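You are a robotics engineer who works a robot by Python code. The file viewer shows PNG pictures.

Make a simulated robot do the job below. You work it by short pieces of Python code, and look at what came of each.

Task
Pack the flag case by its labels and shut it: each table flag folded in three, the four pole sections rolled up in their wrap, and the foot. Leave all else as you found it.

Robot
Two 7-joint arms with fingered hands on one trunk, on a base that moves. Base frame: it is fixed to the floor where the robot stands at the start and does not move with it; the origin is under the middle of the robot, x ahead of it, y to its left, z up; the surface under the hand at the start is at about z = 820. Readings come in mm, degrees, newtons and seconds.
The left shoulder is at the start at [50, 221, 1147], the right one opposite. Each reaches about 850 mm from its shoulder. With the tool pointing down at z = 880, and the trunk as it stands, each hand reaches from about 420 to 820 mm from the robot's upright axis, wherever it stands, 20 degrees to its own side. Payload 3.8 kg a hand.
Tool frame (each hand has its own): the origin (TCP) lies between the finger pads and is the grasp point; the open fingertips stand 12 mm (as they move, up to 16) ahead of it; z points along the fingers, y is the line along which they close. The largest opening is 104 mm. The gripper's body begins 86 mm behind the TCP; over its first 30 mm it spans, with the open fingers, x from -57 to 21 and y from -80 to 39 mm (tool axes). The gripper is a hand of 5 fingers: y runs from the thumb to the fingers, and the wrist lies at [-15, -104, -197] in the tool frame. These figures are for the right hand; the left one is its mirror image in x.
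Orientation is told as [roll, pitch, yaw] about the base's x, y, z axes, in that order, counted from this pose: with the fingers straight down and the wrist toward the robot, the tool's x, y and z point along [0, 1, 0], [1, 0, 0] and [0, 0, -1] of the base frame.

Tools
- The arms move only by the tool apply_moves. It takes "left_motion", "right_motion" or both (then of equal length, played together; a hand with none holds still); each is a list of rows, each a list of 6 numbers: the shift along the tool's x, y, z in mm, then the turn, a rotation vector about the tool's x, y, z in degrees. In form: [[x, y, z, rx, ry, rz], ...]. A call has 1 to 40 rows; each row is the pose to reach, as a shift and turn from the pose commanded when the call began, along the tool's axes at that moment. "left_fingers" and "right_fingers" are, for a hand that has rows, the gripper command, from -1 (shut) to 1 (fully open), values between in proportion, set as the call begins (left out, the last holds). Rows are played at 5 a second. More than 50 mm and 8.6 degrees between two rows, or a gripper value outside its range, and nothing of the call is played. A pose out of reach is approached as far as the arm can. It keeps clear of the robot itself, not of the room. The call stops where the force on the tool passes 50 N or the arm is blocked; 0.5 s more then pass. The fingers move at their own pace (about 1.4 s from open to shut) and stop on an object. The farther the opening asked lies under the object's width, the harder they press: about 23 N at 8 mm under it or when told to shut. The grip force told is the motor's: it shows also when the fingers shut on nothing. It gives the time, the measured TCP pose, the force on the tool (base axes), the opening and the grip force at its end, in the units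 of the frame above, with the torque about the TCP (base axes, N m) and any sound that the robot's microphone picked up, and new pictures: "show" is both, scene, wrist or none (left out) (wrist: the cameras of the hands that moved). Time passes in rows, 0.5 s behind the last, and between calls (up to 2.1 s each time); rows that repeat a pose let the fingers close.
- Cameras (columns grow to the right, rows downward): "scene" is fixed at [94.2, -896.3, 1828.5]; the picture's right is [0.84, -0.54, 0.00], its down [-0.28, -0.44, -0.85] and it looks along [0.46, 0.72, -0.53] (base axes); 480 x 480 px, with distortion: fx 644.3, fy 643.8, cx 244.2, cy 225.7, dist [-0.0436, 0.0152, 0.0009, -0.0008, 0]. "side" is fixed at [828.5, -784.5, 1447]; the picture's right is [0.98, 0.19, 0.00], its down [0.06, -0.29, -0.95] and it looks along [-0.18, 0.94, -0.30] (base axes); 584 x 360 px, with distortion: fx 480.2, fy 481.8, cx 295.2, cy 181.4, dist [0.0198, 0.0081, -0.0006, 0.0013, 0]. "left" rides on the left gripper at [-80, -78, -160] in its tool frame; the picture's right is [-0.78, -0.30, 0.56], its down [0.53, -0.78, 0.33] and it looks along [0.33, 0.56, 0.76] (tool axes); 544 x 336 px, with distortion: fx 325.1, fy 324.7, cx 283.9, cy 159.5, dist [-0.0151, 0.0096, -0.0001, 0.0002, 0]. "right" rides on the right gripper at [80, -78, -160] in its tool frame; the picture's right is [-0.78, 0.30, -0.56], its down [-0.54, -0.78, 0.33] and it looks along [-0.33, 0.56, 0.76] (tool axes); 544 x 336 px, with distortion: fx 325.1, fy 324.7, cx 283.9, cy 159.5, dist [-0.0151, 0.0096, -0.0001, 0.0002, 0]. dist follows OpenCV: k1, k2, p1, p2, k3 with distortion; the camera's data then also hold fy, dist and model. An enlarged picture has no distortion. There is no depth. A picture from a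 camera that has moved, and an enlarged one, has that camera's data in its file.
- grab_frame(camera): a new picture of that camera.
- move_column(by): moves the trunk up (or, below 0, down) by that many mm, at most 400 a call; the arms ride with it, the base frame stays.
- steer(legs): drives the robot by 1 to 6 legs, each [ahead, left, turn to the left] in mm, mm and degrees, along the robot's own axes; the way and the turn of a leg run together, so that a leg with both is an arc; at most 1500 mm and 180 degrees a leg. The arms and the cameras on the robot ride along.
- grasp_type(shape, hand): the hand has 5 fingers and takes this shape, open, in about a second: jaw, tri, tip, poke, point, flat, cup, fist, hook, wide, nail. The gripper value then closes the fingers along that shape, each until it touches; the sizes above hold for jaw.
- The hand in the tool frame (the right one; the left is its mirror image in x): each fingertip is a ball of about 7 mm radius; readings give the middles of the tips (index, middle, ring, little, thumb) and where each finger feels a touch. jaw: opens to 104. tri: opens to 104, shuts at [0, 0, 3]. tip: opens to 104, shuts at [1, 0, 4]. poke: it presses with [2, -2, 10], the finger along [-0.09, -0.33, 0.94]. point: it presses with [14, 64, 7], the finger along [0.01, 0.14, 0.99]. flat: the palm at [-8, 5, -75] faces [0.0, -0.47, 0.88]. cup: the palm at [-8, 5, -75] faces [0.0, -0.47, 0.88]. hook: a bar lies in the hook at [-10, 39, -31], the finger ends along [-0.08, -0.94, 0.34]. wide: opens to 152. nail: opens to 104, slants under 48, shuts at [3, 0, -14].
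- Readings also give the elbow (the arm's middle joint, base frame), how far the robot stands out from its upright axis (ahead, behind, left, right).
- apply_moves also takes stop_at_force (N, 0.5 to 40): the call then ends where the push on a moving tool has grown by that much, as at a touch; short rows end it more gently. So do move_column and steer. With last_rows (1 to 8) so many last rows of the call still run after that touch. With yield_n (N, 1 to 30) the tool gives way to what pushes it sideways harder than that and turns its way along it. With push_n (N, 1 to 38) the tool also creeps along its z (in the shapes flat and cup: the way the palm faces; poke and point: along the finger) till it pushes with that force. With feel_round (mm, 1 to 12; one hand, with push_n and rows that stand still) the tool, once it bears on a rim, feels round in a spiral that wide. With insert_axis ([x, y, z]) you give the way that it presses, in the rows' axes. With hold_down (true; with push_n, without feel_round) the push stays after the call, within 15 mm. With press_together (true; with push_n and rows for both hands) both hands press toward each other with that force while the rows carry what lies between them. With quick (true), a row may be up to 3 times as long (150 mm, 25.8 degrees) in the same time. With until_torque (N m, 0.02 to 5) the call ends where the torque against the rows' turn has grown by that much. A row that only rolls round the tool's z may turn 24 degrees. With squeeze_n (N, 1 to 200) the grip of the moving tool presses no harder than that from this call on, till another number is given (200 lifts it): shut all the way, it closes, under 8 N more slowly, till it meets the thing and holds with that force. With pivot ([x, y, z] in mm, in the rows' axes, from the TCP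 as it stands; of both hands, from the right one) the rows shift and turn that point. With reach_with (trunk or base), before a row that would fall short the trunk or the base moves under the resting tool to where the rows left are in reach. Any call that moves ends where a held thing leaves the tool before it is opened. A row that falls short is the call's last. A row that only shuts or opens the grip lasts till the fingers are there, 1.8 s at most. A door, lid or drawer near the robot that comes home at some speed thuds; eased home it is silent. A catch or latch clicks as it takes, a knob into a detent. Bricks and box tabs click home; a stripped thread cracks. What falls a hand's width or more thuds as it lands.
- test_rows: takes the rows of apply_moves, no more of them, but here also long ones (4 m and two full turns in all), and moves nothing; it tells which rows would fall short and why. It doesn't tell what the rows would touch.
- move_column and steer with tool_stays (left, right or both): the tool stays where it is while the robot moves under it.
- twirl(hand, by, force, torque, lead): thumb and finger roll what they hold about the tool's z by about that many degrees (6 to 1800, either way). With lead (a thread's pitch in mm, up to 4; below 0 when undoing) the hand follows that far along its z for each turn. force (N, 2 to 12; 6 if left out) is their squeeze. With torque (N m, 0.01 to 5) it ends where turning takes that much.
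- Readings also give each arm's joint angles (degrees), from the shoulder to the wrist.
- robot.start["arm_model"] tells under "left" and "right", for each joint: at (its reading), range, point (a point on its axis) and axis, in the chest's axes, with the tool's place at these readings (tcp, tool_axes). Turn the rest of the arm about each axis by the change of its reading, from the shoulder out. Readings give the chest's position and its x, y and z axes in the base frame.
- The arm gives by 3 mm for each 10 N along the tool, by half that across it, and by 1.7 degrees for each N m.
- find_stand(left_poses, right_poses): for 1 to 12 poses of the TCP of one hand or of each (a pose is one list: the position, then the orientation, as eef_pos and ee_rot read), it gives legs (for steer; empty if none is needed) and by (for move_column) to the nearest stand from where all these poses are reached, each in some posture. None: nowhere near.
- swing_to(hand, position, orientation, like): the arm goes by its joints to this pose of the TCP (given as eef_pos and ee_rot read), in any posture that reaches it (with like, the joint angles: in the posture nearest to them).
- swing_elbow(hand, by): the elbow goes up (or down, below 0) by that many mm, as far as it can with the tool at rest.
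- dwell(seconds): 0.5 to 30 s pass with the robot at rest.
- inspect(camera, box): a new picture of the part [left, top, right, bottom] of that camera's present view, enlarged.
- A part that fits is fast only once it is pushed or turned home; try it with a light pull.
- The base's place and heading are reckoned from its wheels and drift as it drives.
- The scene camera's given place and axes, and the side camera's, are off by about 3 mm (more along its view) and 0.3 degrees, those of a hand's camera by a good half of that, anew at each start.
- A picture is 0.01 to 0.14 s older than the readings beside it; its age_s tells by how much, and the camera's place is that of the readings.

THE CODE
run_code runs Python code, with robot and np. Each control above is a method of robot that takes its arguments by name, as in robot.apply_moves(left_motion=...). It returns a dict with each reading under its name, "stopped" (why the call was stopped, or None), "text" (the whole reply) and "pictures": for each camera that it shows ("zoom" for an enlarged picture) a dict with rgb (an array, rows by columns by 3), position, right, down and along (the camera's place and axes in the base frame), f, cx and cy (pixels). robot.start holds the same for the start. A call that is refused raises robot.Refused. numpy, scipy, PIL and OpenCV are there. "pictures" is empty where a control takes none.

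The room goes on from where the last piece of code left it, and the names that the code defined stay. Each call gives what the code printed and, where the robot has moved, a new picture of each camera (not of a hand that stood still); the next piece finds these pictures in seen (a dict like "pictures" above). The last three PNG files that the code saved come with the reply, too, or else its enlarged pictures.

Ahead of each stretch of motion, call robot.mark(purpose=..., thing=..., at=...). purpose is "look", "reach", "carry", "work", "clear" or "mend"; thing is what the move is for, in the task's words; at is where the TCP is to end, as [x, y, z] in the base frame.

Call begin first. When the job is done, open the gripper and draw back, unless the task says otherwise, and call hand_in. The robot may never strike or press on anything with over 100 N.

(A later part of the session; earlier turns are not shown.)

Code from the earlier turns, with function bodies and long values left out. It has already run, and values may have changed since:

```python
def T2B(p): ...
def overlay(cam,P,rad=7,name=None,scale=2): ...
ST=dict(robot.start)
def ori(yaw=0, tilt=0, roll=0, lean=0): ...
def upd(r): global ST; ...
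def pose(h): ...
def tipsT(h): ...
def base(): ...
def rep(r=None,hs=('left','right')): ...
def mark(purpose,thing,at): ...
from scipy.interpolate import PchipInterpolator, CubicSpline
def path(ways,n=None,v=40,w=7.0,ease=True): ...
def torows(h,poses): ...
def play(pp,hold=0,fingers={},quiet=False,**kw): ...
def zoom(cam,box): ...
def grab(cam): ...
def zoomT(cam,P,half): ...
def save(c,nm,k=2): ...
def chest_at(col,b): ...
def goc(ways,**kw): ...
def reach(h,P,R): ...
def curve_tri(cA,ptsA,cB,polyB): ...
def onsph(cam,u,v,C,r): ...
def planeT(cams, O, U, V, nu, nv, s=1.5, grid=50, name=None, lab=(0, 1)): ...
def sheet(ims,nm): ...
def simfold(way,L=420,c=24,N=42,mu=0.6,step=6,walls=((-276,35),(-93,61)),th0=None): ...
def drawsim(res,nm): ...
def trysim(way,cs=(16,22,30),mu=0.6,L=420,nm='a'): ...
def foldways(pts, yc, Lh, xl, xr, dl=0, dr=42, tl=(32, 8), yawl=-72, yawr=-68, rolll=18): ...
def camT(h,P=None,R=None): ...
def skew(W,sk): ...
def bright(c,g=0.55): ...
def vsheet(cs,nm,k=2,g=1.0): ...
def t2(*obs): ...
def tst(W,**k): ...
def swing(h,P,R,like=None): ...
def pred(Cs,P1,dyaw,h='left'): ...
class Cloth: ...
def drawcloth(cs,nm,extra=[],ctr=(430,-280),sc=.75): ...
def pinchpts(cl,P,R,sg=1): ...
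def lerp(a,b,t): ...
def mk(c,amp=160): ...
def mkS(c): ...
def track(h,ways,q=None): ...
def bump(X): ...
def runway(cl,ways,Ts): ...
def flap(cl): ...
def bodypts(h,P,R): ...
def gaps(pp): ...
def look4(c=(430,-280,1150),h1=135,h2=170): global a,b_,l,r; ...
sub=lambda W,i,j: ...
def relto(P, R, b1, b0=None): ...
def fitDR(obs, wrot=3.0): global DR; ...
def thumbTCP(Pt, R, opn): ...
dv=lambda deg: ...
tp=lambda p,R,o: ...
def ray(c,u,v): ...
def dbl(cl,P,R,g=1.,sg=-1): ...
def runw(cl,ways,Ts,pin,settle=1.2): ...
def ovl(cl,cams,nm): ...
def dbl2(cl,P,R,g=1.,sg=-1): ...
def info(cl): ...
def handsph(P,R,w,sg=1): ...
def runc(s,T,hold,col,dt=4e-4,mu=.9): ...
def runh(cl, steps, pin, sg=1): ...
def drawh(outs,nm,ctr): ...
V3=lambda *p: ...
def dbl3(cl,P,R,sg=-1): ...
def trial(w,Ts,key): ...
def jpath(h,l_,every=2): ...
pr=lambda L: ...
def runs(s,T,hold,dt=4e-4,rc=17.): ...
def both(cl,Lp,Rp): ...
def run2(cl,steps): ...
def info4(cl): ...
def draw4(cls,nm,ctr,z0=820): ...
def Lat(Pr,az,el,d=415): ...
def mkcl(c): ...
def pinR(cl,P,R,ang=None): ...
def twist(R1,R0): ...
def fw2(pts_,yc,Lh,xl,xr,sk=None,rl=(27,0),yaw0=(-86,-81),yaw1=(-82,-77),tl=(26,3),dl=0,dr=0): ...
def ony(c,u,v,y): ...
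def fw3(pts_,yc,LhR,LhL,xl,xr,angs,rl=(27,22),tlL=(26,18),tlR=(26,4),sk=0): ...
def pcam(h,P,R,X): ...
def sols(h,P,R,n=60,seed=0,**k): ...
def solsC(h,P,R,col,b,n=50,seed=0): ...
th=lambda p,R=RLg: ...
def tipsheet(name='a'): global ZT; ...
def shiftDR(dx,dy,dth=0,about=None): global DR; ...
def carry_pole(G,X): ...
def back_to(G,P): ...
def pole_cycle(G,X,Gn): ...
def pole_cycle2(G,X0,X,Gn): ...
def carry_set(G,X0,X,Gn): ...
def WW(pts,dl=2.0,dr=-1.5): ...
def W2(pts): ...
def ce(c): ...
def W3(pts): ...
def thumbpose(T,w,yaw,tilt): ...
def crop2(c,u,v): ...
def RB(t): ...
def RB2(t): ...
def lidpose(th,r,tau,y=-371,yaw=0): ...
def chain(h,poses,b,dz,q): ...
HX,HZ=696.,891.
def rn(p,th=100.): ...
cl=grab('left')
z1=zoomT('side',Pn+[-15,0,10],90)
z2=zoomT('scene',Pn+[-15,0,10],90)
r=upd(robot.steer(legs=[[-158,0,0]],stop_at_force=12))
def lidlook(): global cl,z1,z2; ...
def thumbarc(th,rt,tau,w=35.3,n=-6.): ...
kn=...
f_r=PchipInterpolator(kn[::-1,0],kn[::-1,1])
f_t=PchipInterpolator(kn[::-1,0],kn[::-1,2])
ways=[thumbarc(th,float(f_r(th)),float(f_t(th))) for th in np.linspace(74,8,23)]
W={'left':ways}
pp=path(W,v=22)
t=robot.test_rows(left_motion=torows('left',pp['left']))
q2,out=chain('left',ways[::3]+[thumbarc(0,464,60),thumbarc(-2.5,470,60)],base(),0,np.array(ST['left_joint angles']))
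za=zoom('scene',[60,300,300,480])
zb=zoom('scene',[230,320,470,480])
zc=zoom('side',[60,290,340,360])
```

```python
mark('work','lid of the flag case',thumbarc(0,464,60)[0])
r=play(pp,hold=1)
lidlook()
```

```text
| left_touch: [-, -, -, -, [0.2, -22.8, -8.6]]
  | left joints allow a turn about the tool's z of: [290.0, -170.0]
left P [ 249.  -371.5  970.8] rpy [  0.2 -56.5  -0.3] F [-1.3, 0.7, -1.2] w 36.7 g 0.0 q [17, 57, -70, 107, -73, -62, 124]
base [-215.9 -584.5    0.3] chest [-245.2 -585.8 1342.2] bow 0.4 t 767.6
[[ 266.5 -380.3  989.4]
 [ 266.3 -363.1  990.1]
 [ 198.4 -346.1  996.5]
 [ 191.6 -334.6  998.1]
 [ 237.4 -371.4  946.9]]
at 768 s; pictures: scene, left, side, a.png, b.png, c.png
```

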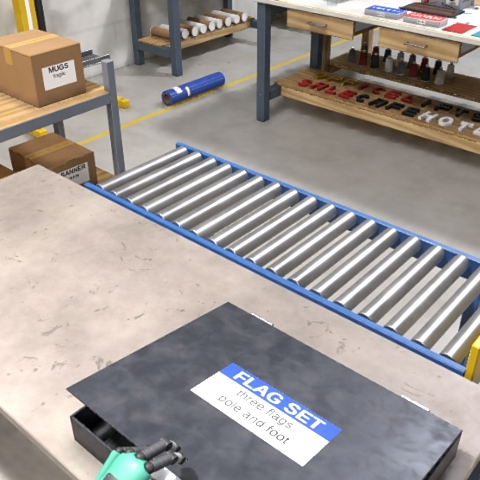

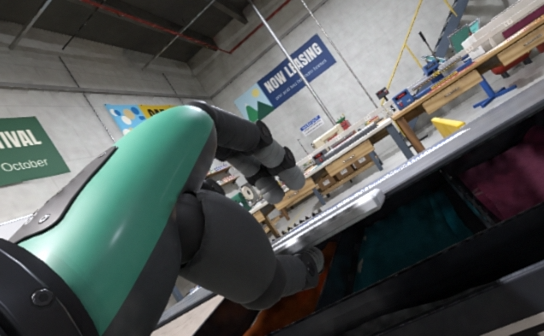

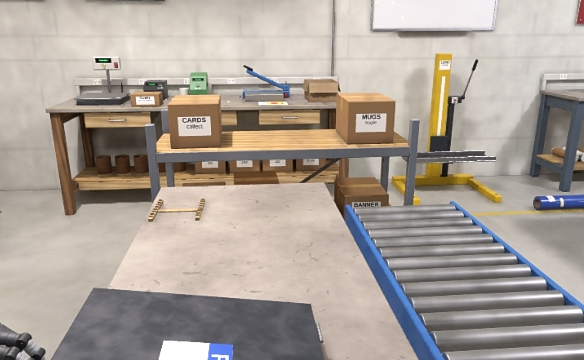

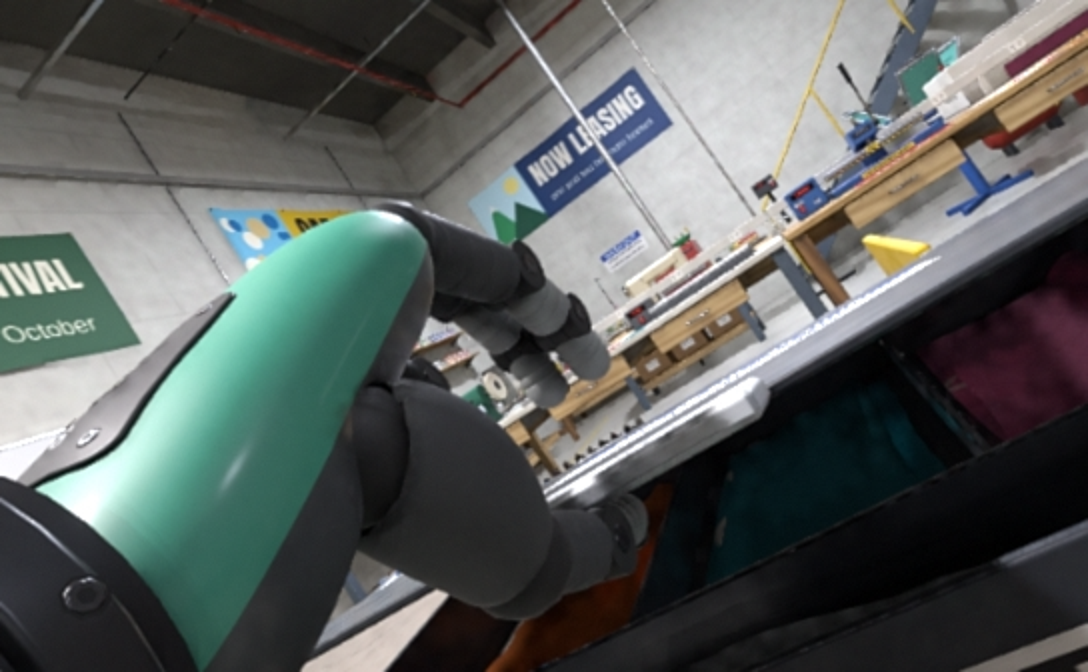

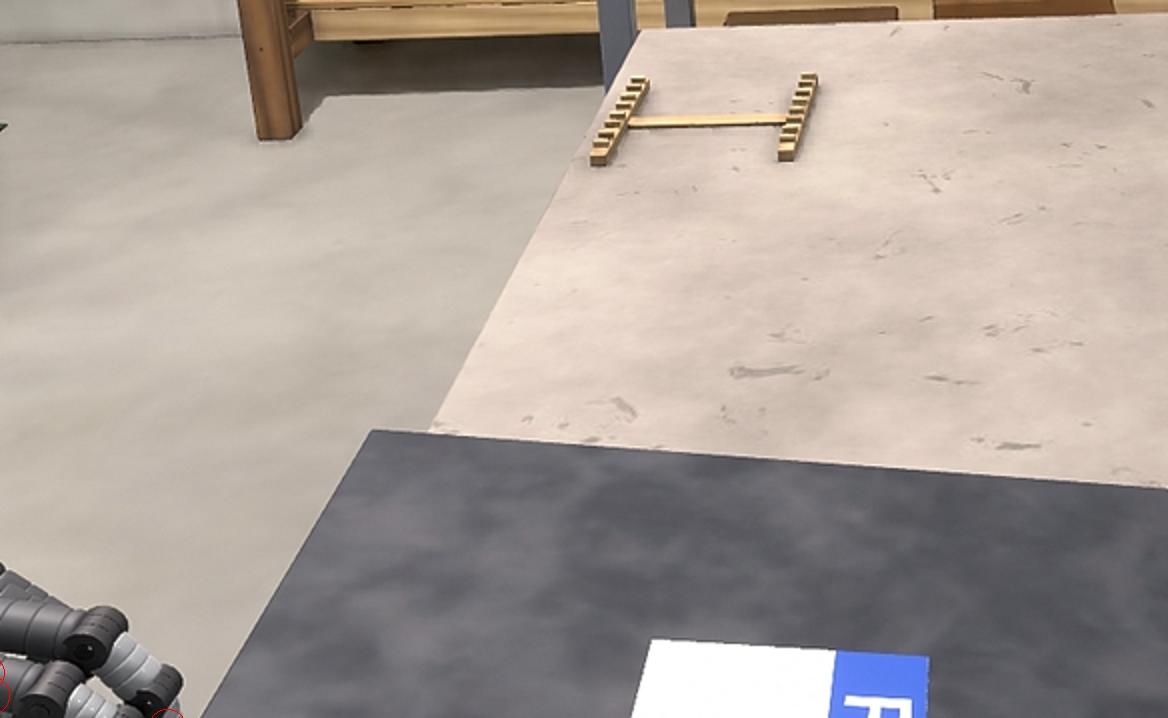

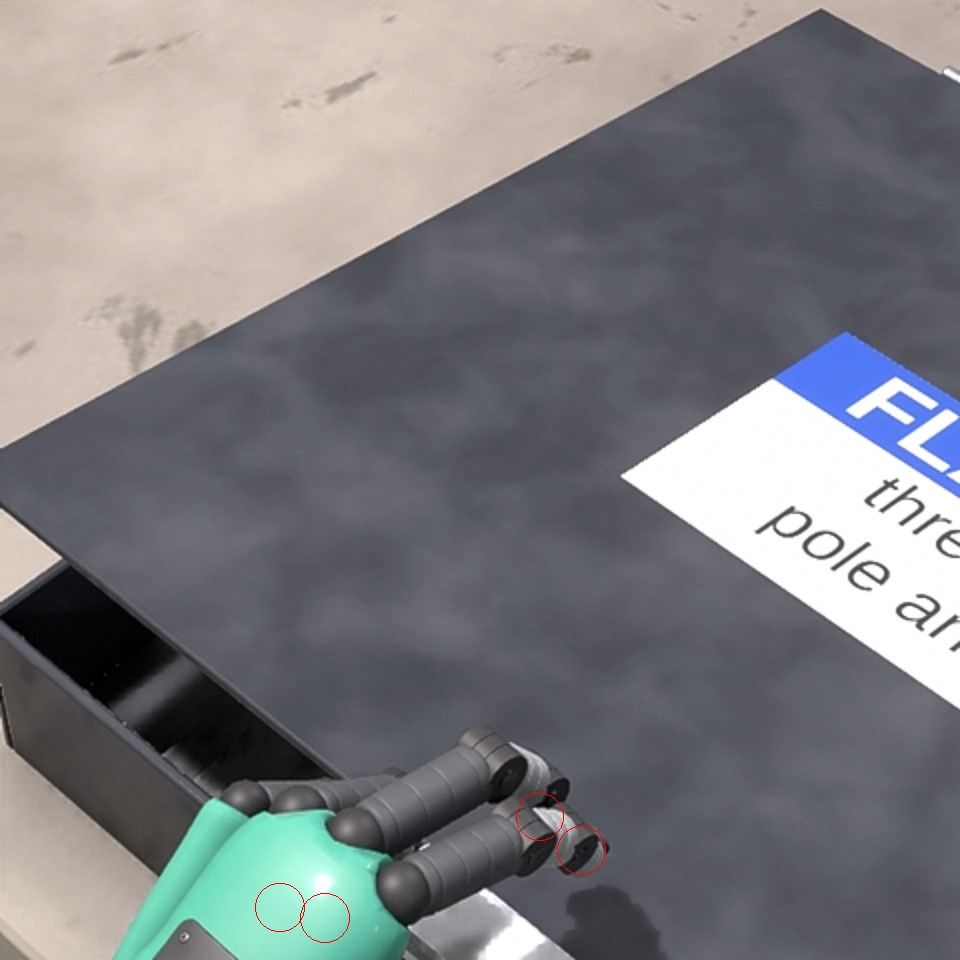

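```python
ths=[7.2,6.2,5.0,3.8,2.8,2.0,1.4,0.95,0.55,0.2,-0.15,-0.5,-0.9,-1.3]
rows=[thumbarc(th,465,float(f_t(max(th,0))),w=36) for th in ths]
print(robot.test_rows(left_motion=torows('left',rows))['text'][:60])
r=play({'left':rows},hold=2)
print(r['text'][-600:])
lidlook()
za=zoom('scene',[50,340,250,480]); save(za,'b',2)
```

```text
every row is in reach
left fingertips at the last pose, as n
  | left_mean force: [0.0, 0.34, -0.54]
  | right_mean force: [0.04, 0.03, -0.08]
  | left joints allow a turn about the tool's z of: [280.0, -160.0]
left P [ 242.5 -372.   898.3] rpy [ -0.1 -59.8   0.3] F [0.2, 0.2, -0.3] w 36.7 g 0.2 q [15, 46, -73, 88, -85, -67, 137]
base [-215.9 -584.5    0.3] chest [-245.2 -585.9 1342.2] bow 0.4 t 770.9
per_width: 32.3
right_gripper_force: 0.1
right_shape: tri
right_fingertips: [[9.2, 23.0, 3.7], [-9.1, 23.6, 3.9], [-25.7, -7.2, -55.3], [-36.0, -8.1, -62.0], [0.4, -25.2, 3.0]]
right_joint angles: [25.9, 101.1, -58.2, 136.2, 28.9, -52.1, 90.3]
right_elbow: [183.5, -1100.7, 1377.4]
left joints allow a turn about the tool's z of: [280.0, -160.0]
trunk travel left (down, up): [-411.0, 45.0]
robot x, y, heading: [-3.4, -623.3, 20.2]
stands out: [484.0, 376.0, 487.0, 583.0]
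chest position: [-30.5, -634.6, 1342.2]
chest axes: [[0.9393, 0.3431, -0.0066], [-0.3431, 0.9393, 0.0], [0.0062, 0.0022, 1.0]]
[[ 258.9 -380.6  917.9]
 [ 258.5 -363.4  918.6]
 [ 190.3 -346.8  920.9]
 [ 183.3 -335.3  922.1]
 [ 232.3 -372.   873.8]]
at 771 s; pictures: scene, left, side, a.png, c.png, b.png
```

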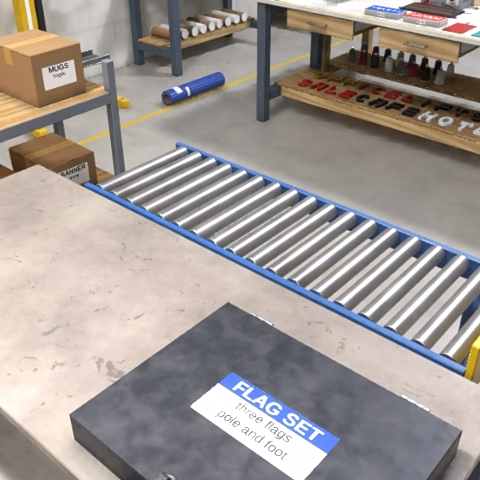

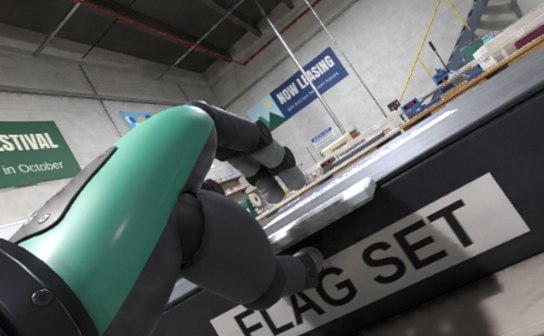

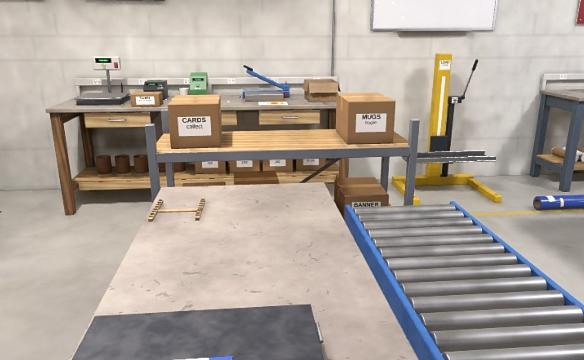

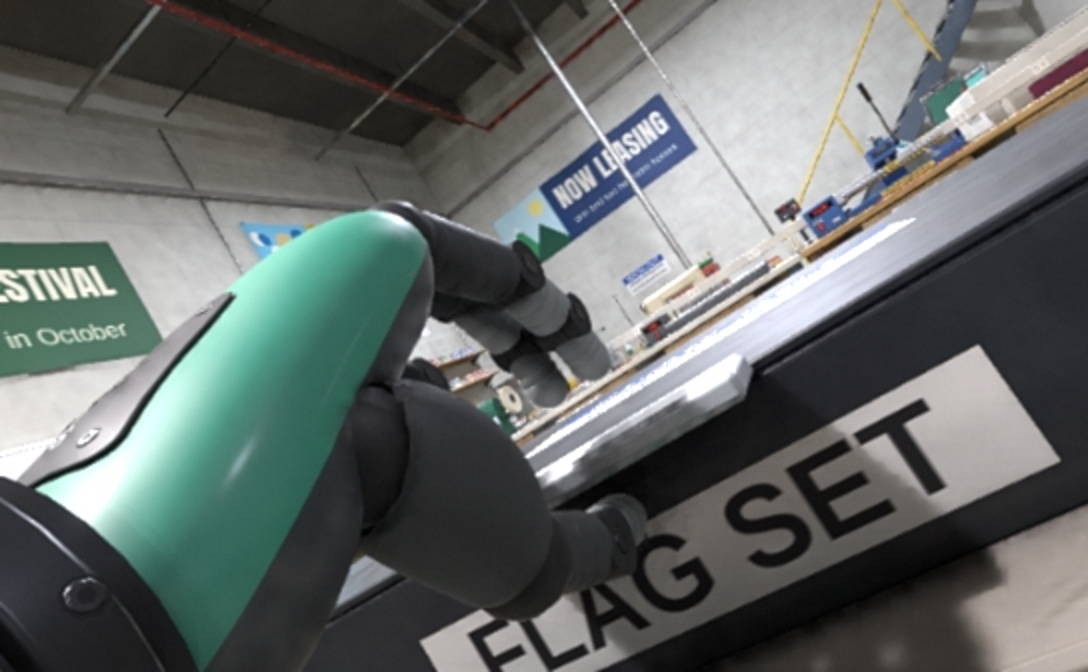

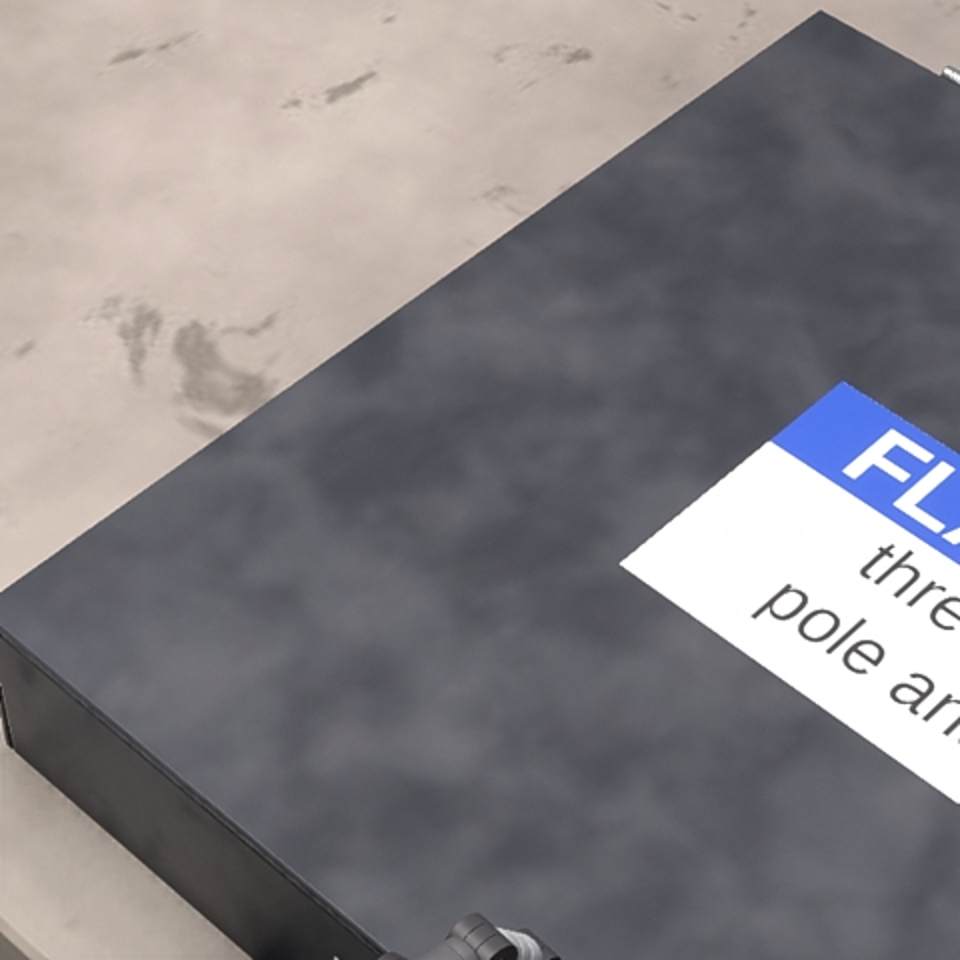

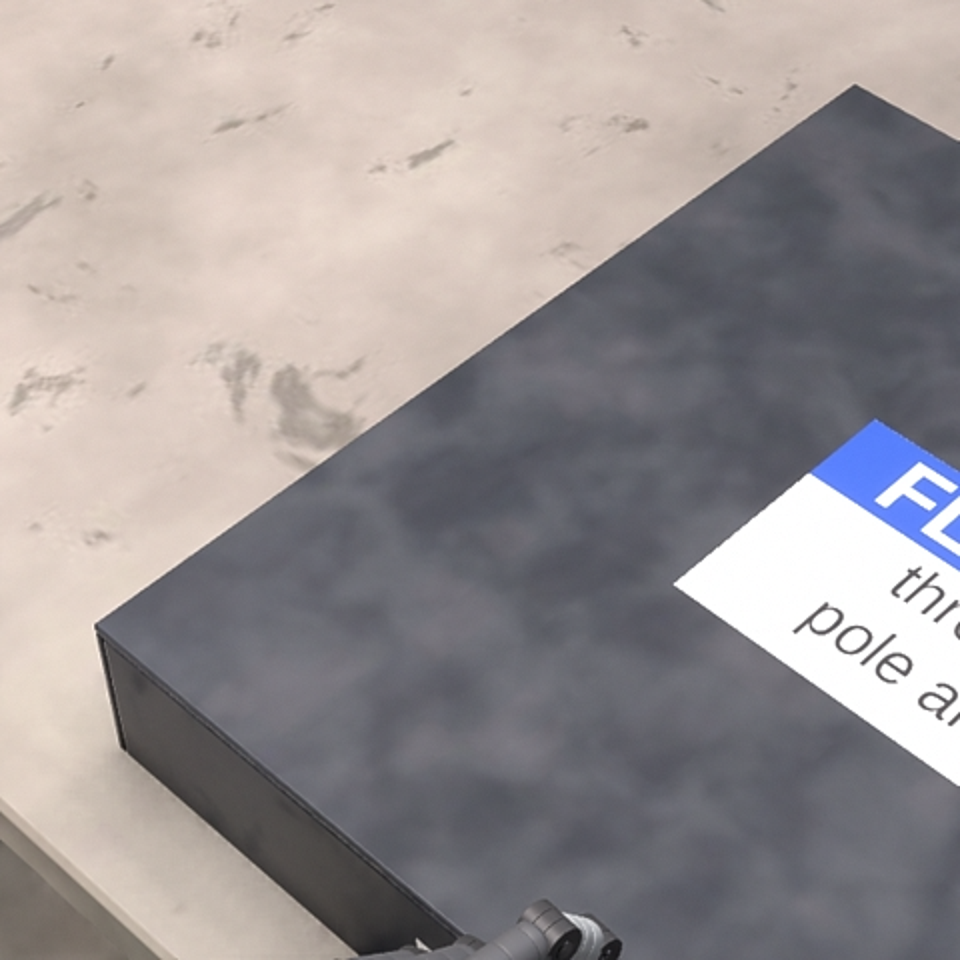

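```python
print([l for l in r['text'].split('\n') if any(k in l.lower() for k in('sound','thud','click','heard'))])
za=zoom('left',[360,60,544,220]); za['rgb']=(255*(za['rgb']/255.)**.6).astype(np.uint8); save(za,'a',2)
zb=zoom('scene',[60,400,130,470]); zb['rgb']=(255*(zb['rgb']/255.)**.7).astype(np.uint8); save(zb,'b',2)
zc=zoom('scene',[390,405,465,480]); zc['rgb']=(255*(zc['rgb']/255.)**.7).astype(np.uint8); save(zc,'c',2)
```

```text
[]
at 771 s; pictures: a.png, b.png, c.png
```

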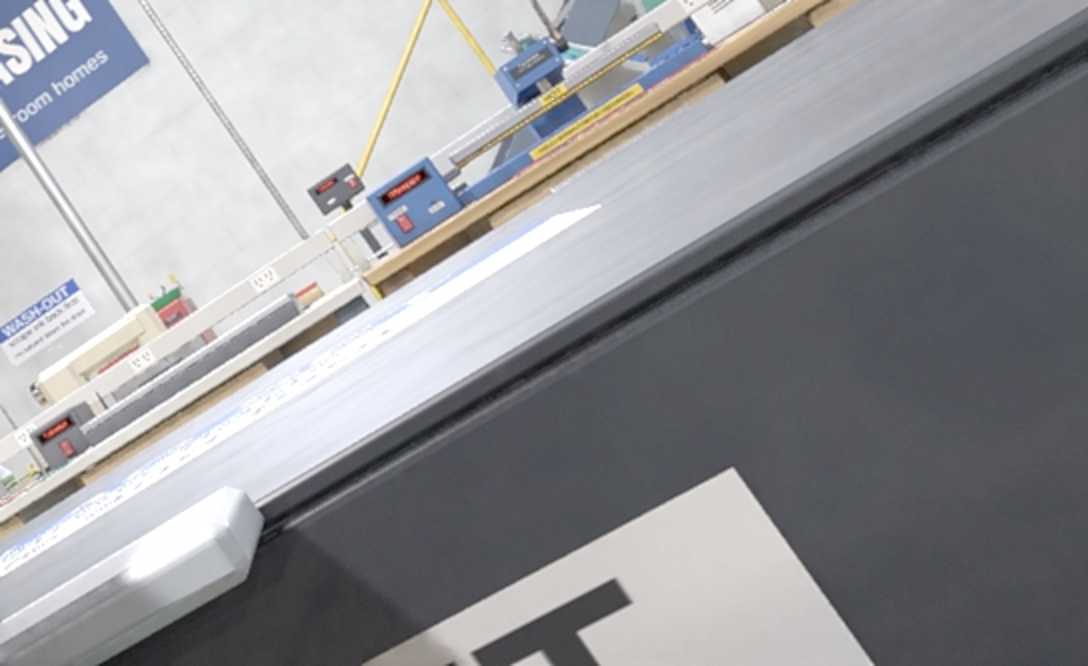

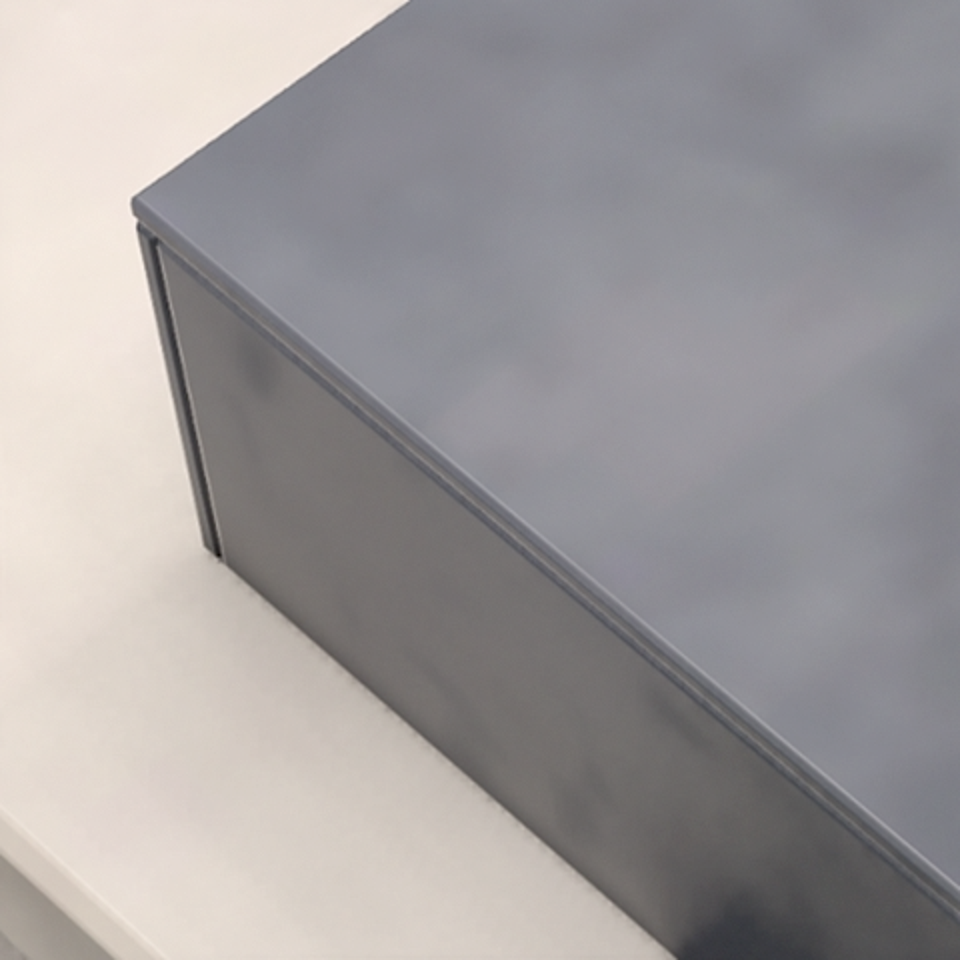

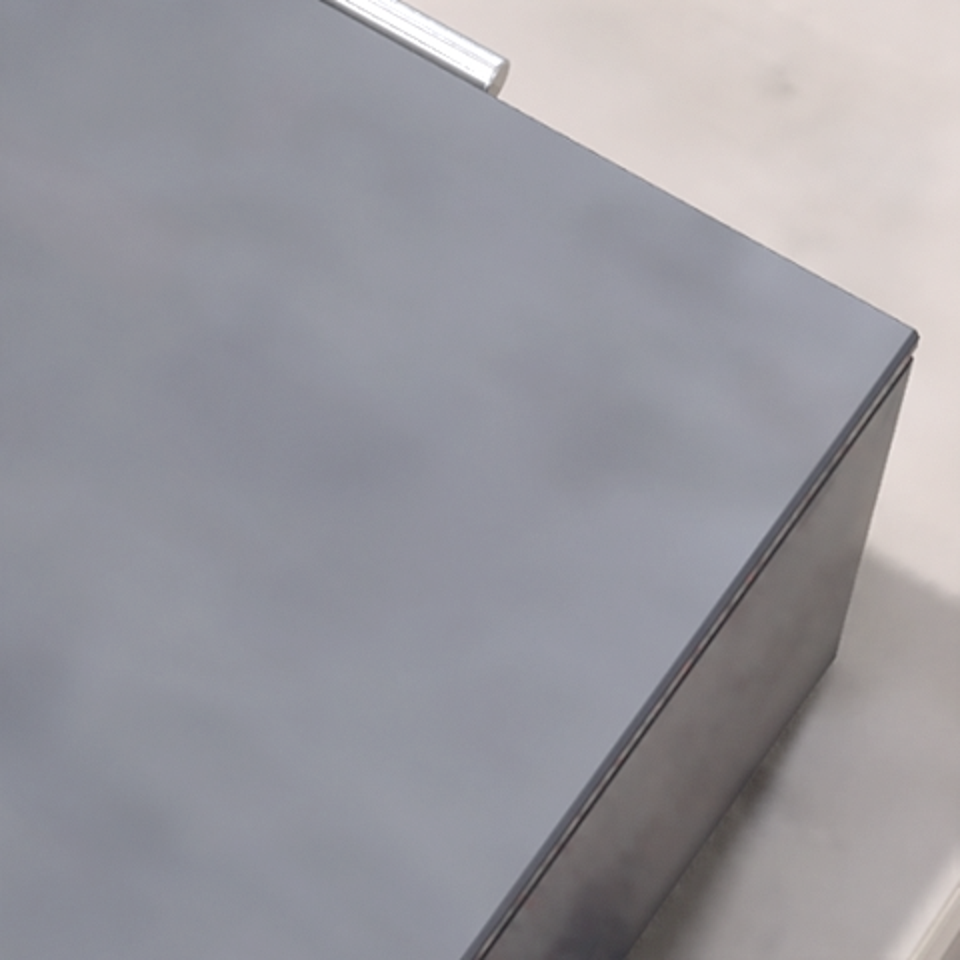

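```python
Pr,Rr=pose('right')
W={'left':[((200,-372,899),ori(0,60,0)),((160,-366,915),ori(0,57,0)),((135,-350,975),ori(0,48,0))],'right':[(Pr,Rr)]*3}
mark('clear','lid of the flag case',(135,-350,975))
r=goc(W,v=22,fingers={'left':1,'right':1},hold=1)
save(grab('scene'),'a');save(grab('side'),'b');save(grab('left'),'c')
```

```text
| left joints allow a turn about the tool's z of: [280.0, -170.0]
  | right joints allow a turn about the tool's z of: [100.0, -360.0]
left P [ 131.6 -349.1  974.2] rpy [ -0.1 -48.4  -0. ] F [-0.3, -0.6, 0.7] w 99.2 g 0.0 q [5, 73, -73, 125, -72, -70, 124]
right P [ 125.4 -949.9 1012. ] rpy [  0.2  -0.1 -21.9] F [0.4, 0.3, 0.1] w 97.4 g 0.1 q [26, 101, -58, 136, 29, -52, 90]
base [-215.9 -584.5    0.3] chest [-245.7 -586.6 1342.5] bow 0.4 t 774.0
at 775 s; pictures: scene, right, left, side, a.png, b.png, c.png
```

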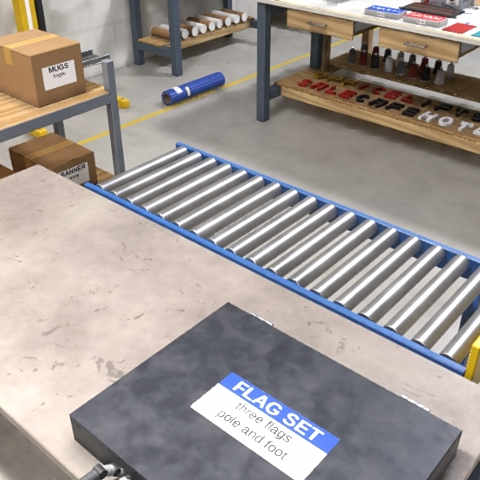

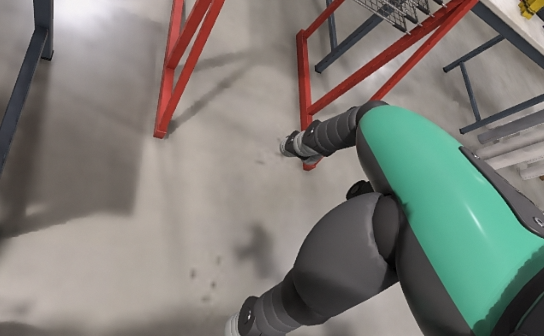

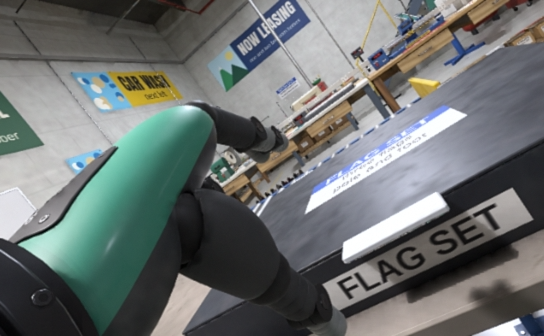

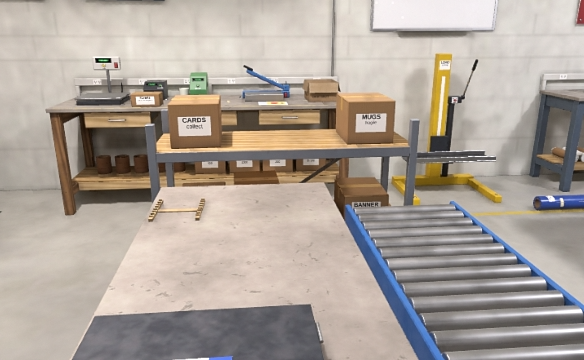

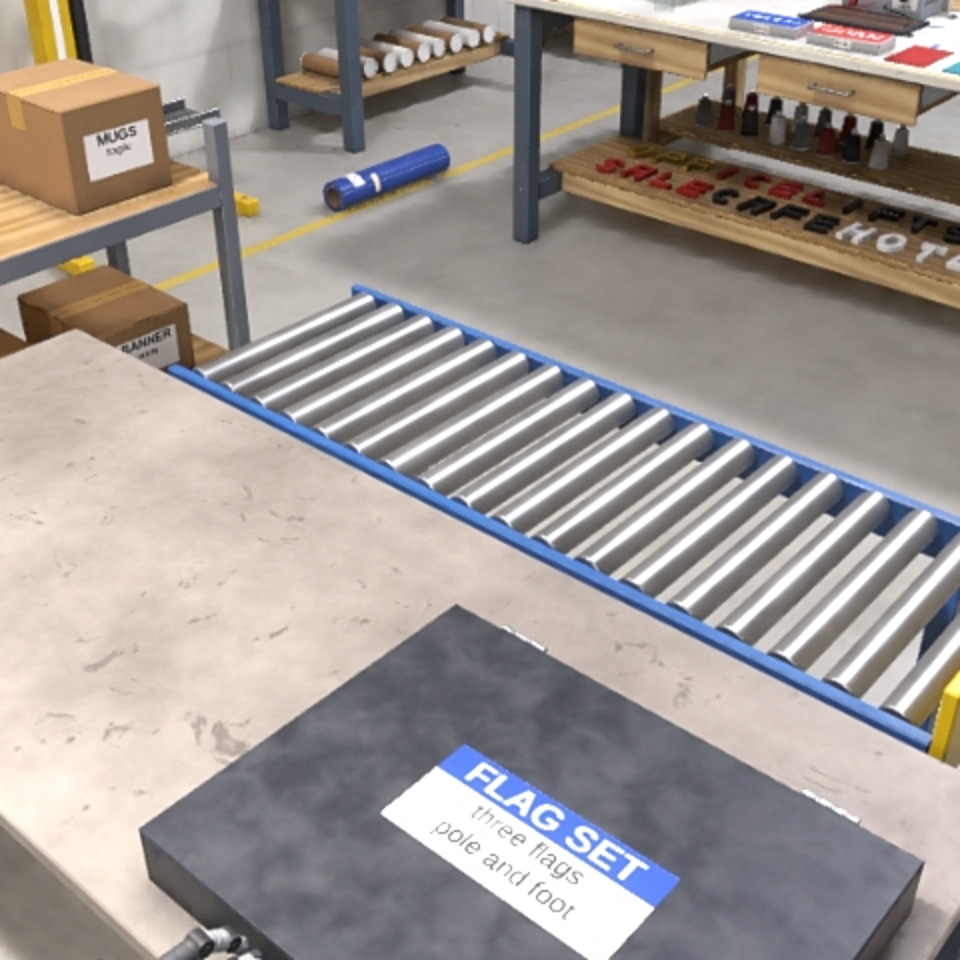

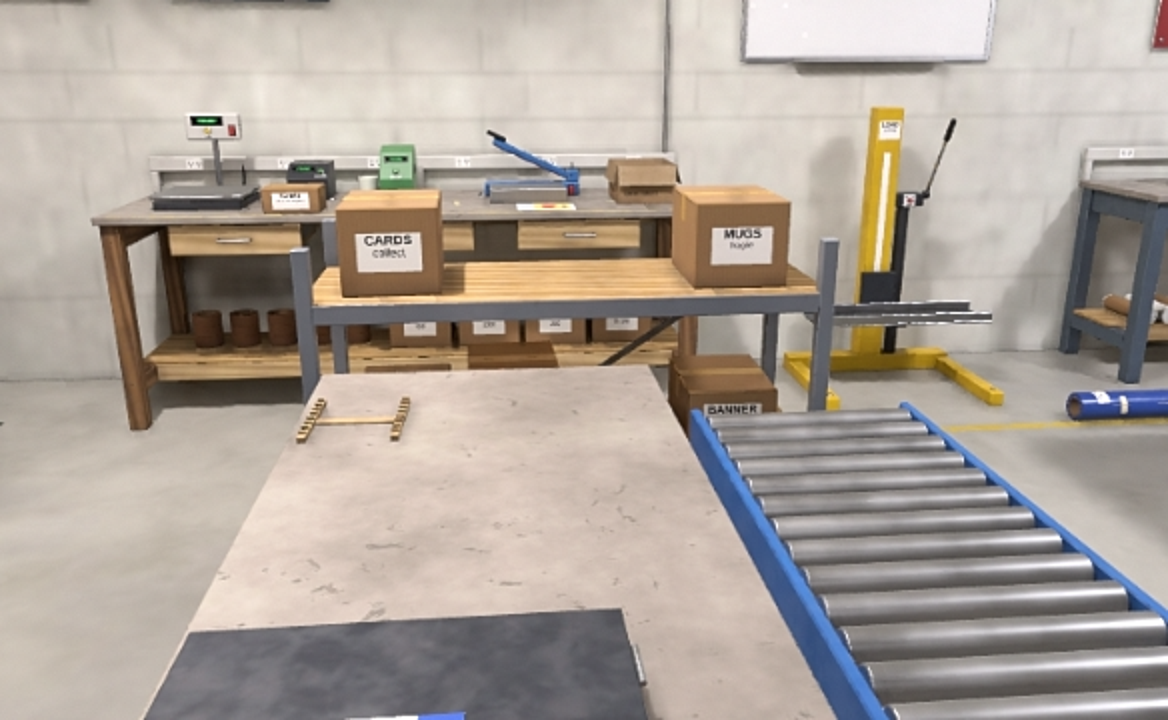

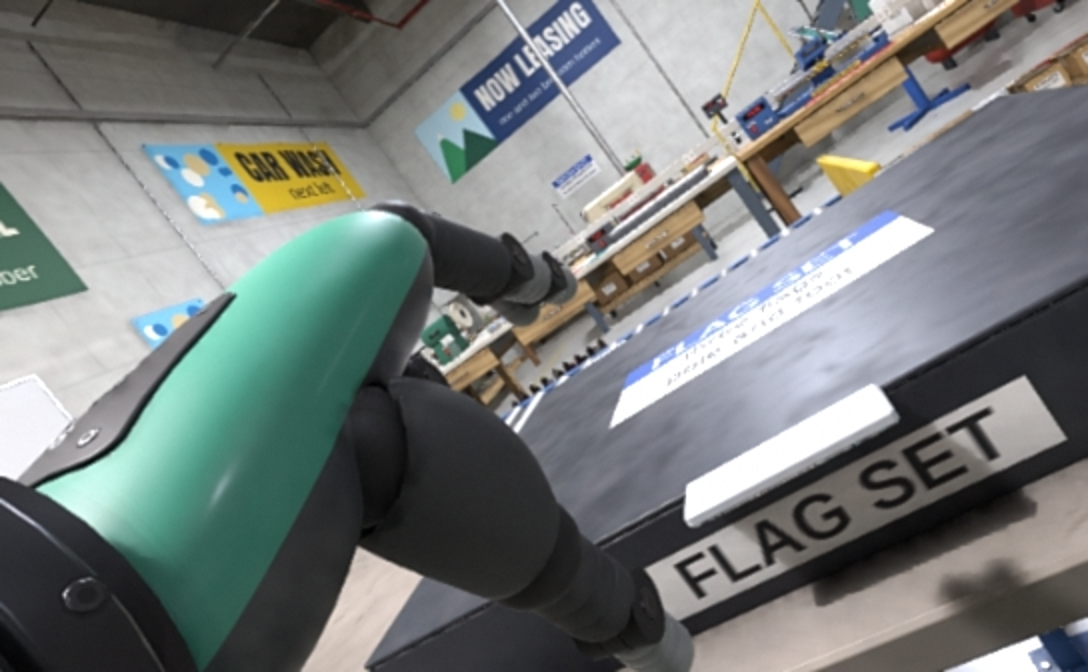

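Request:
hand_in()

```text
Handed in.
```

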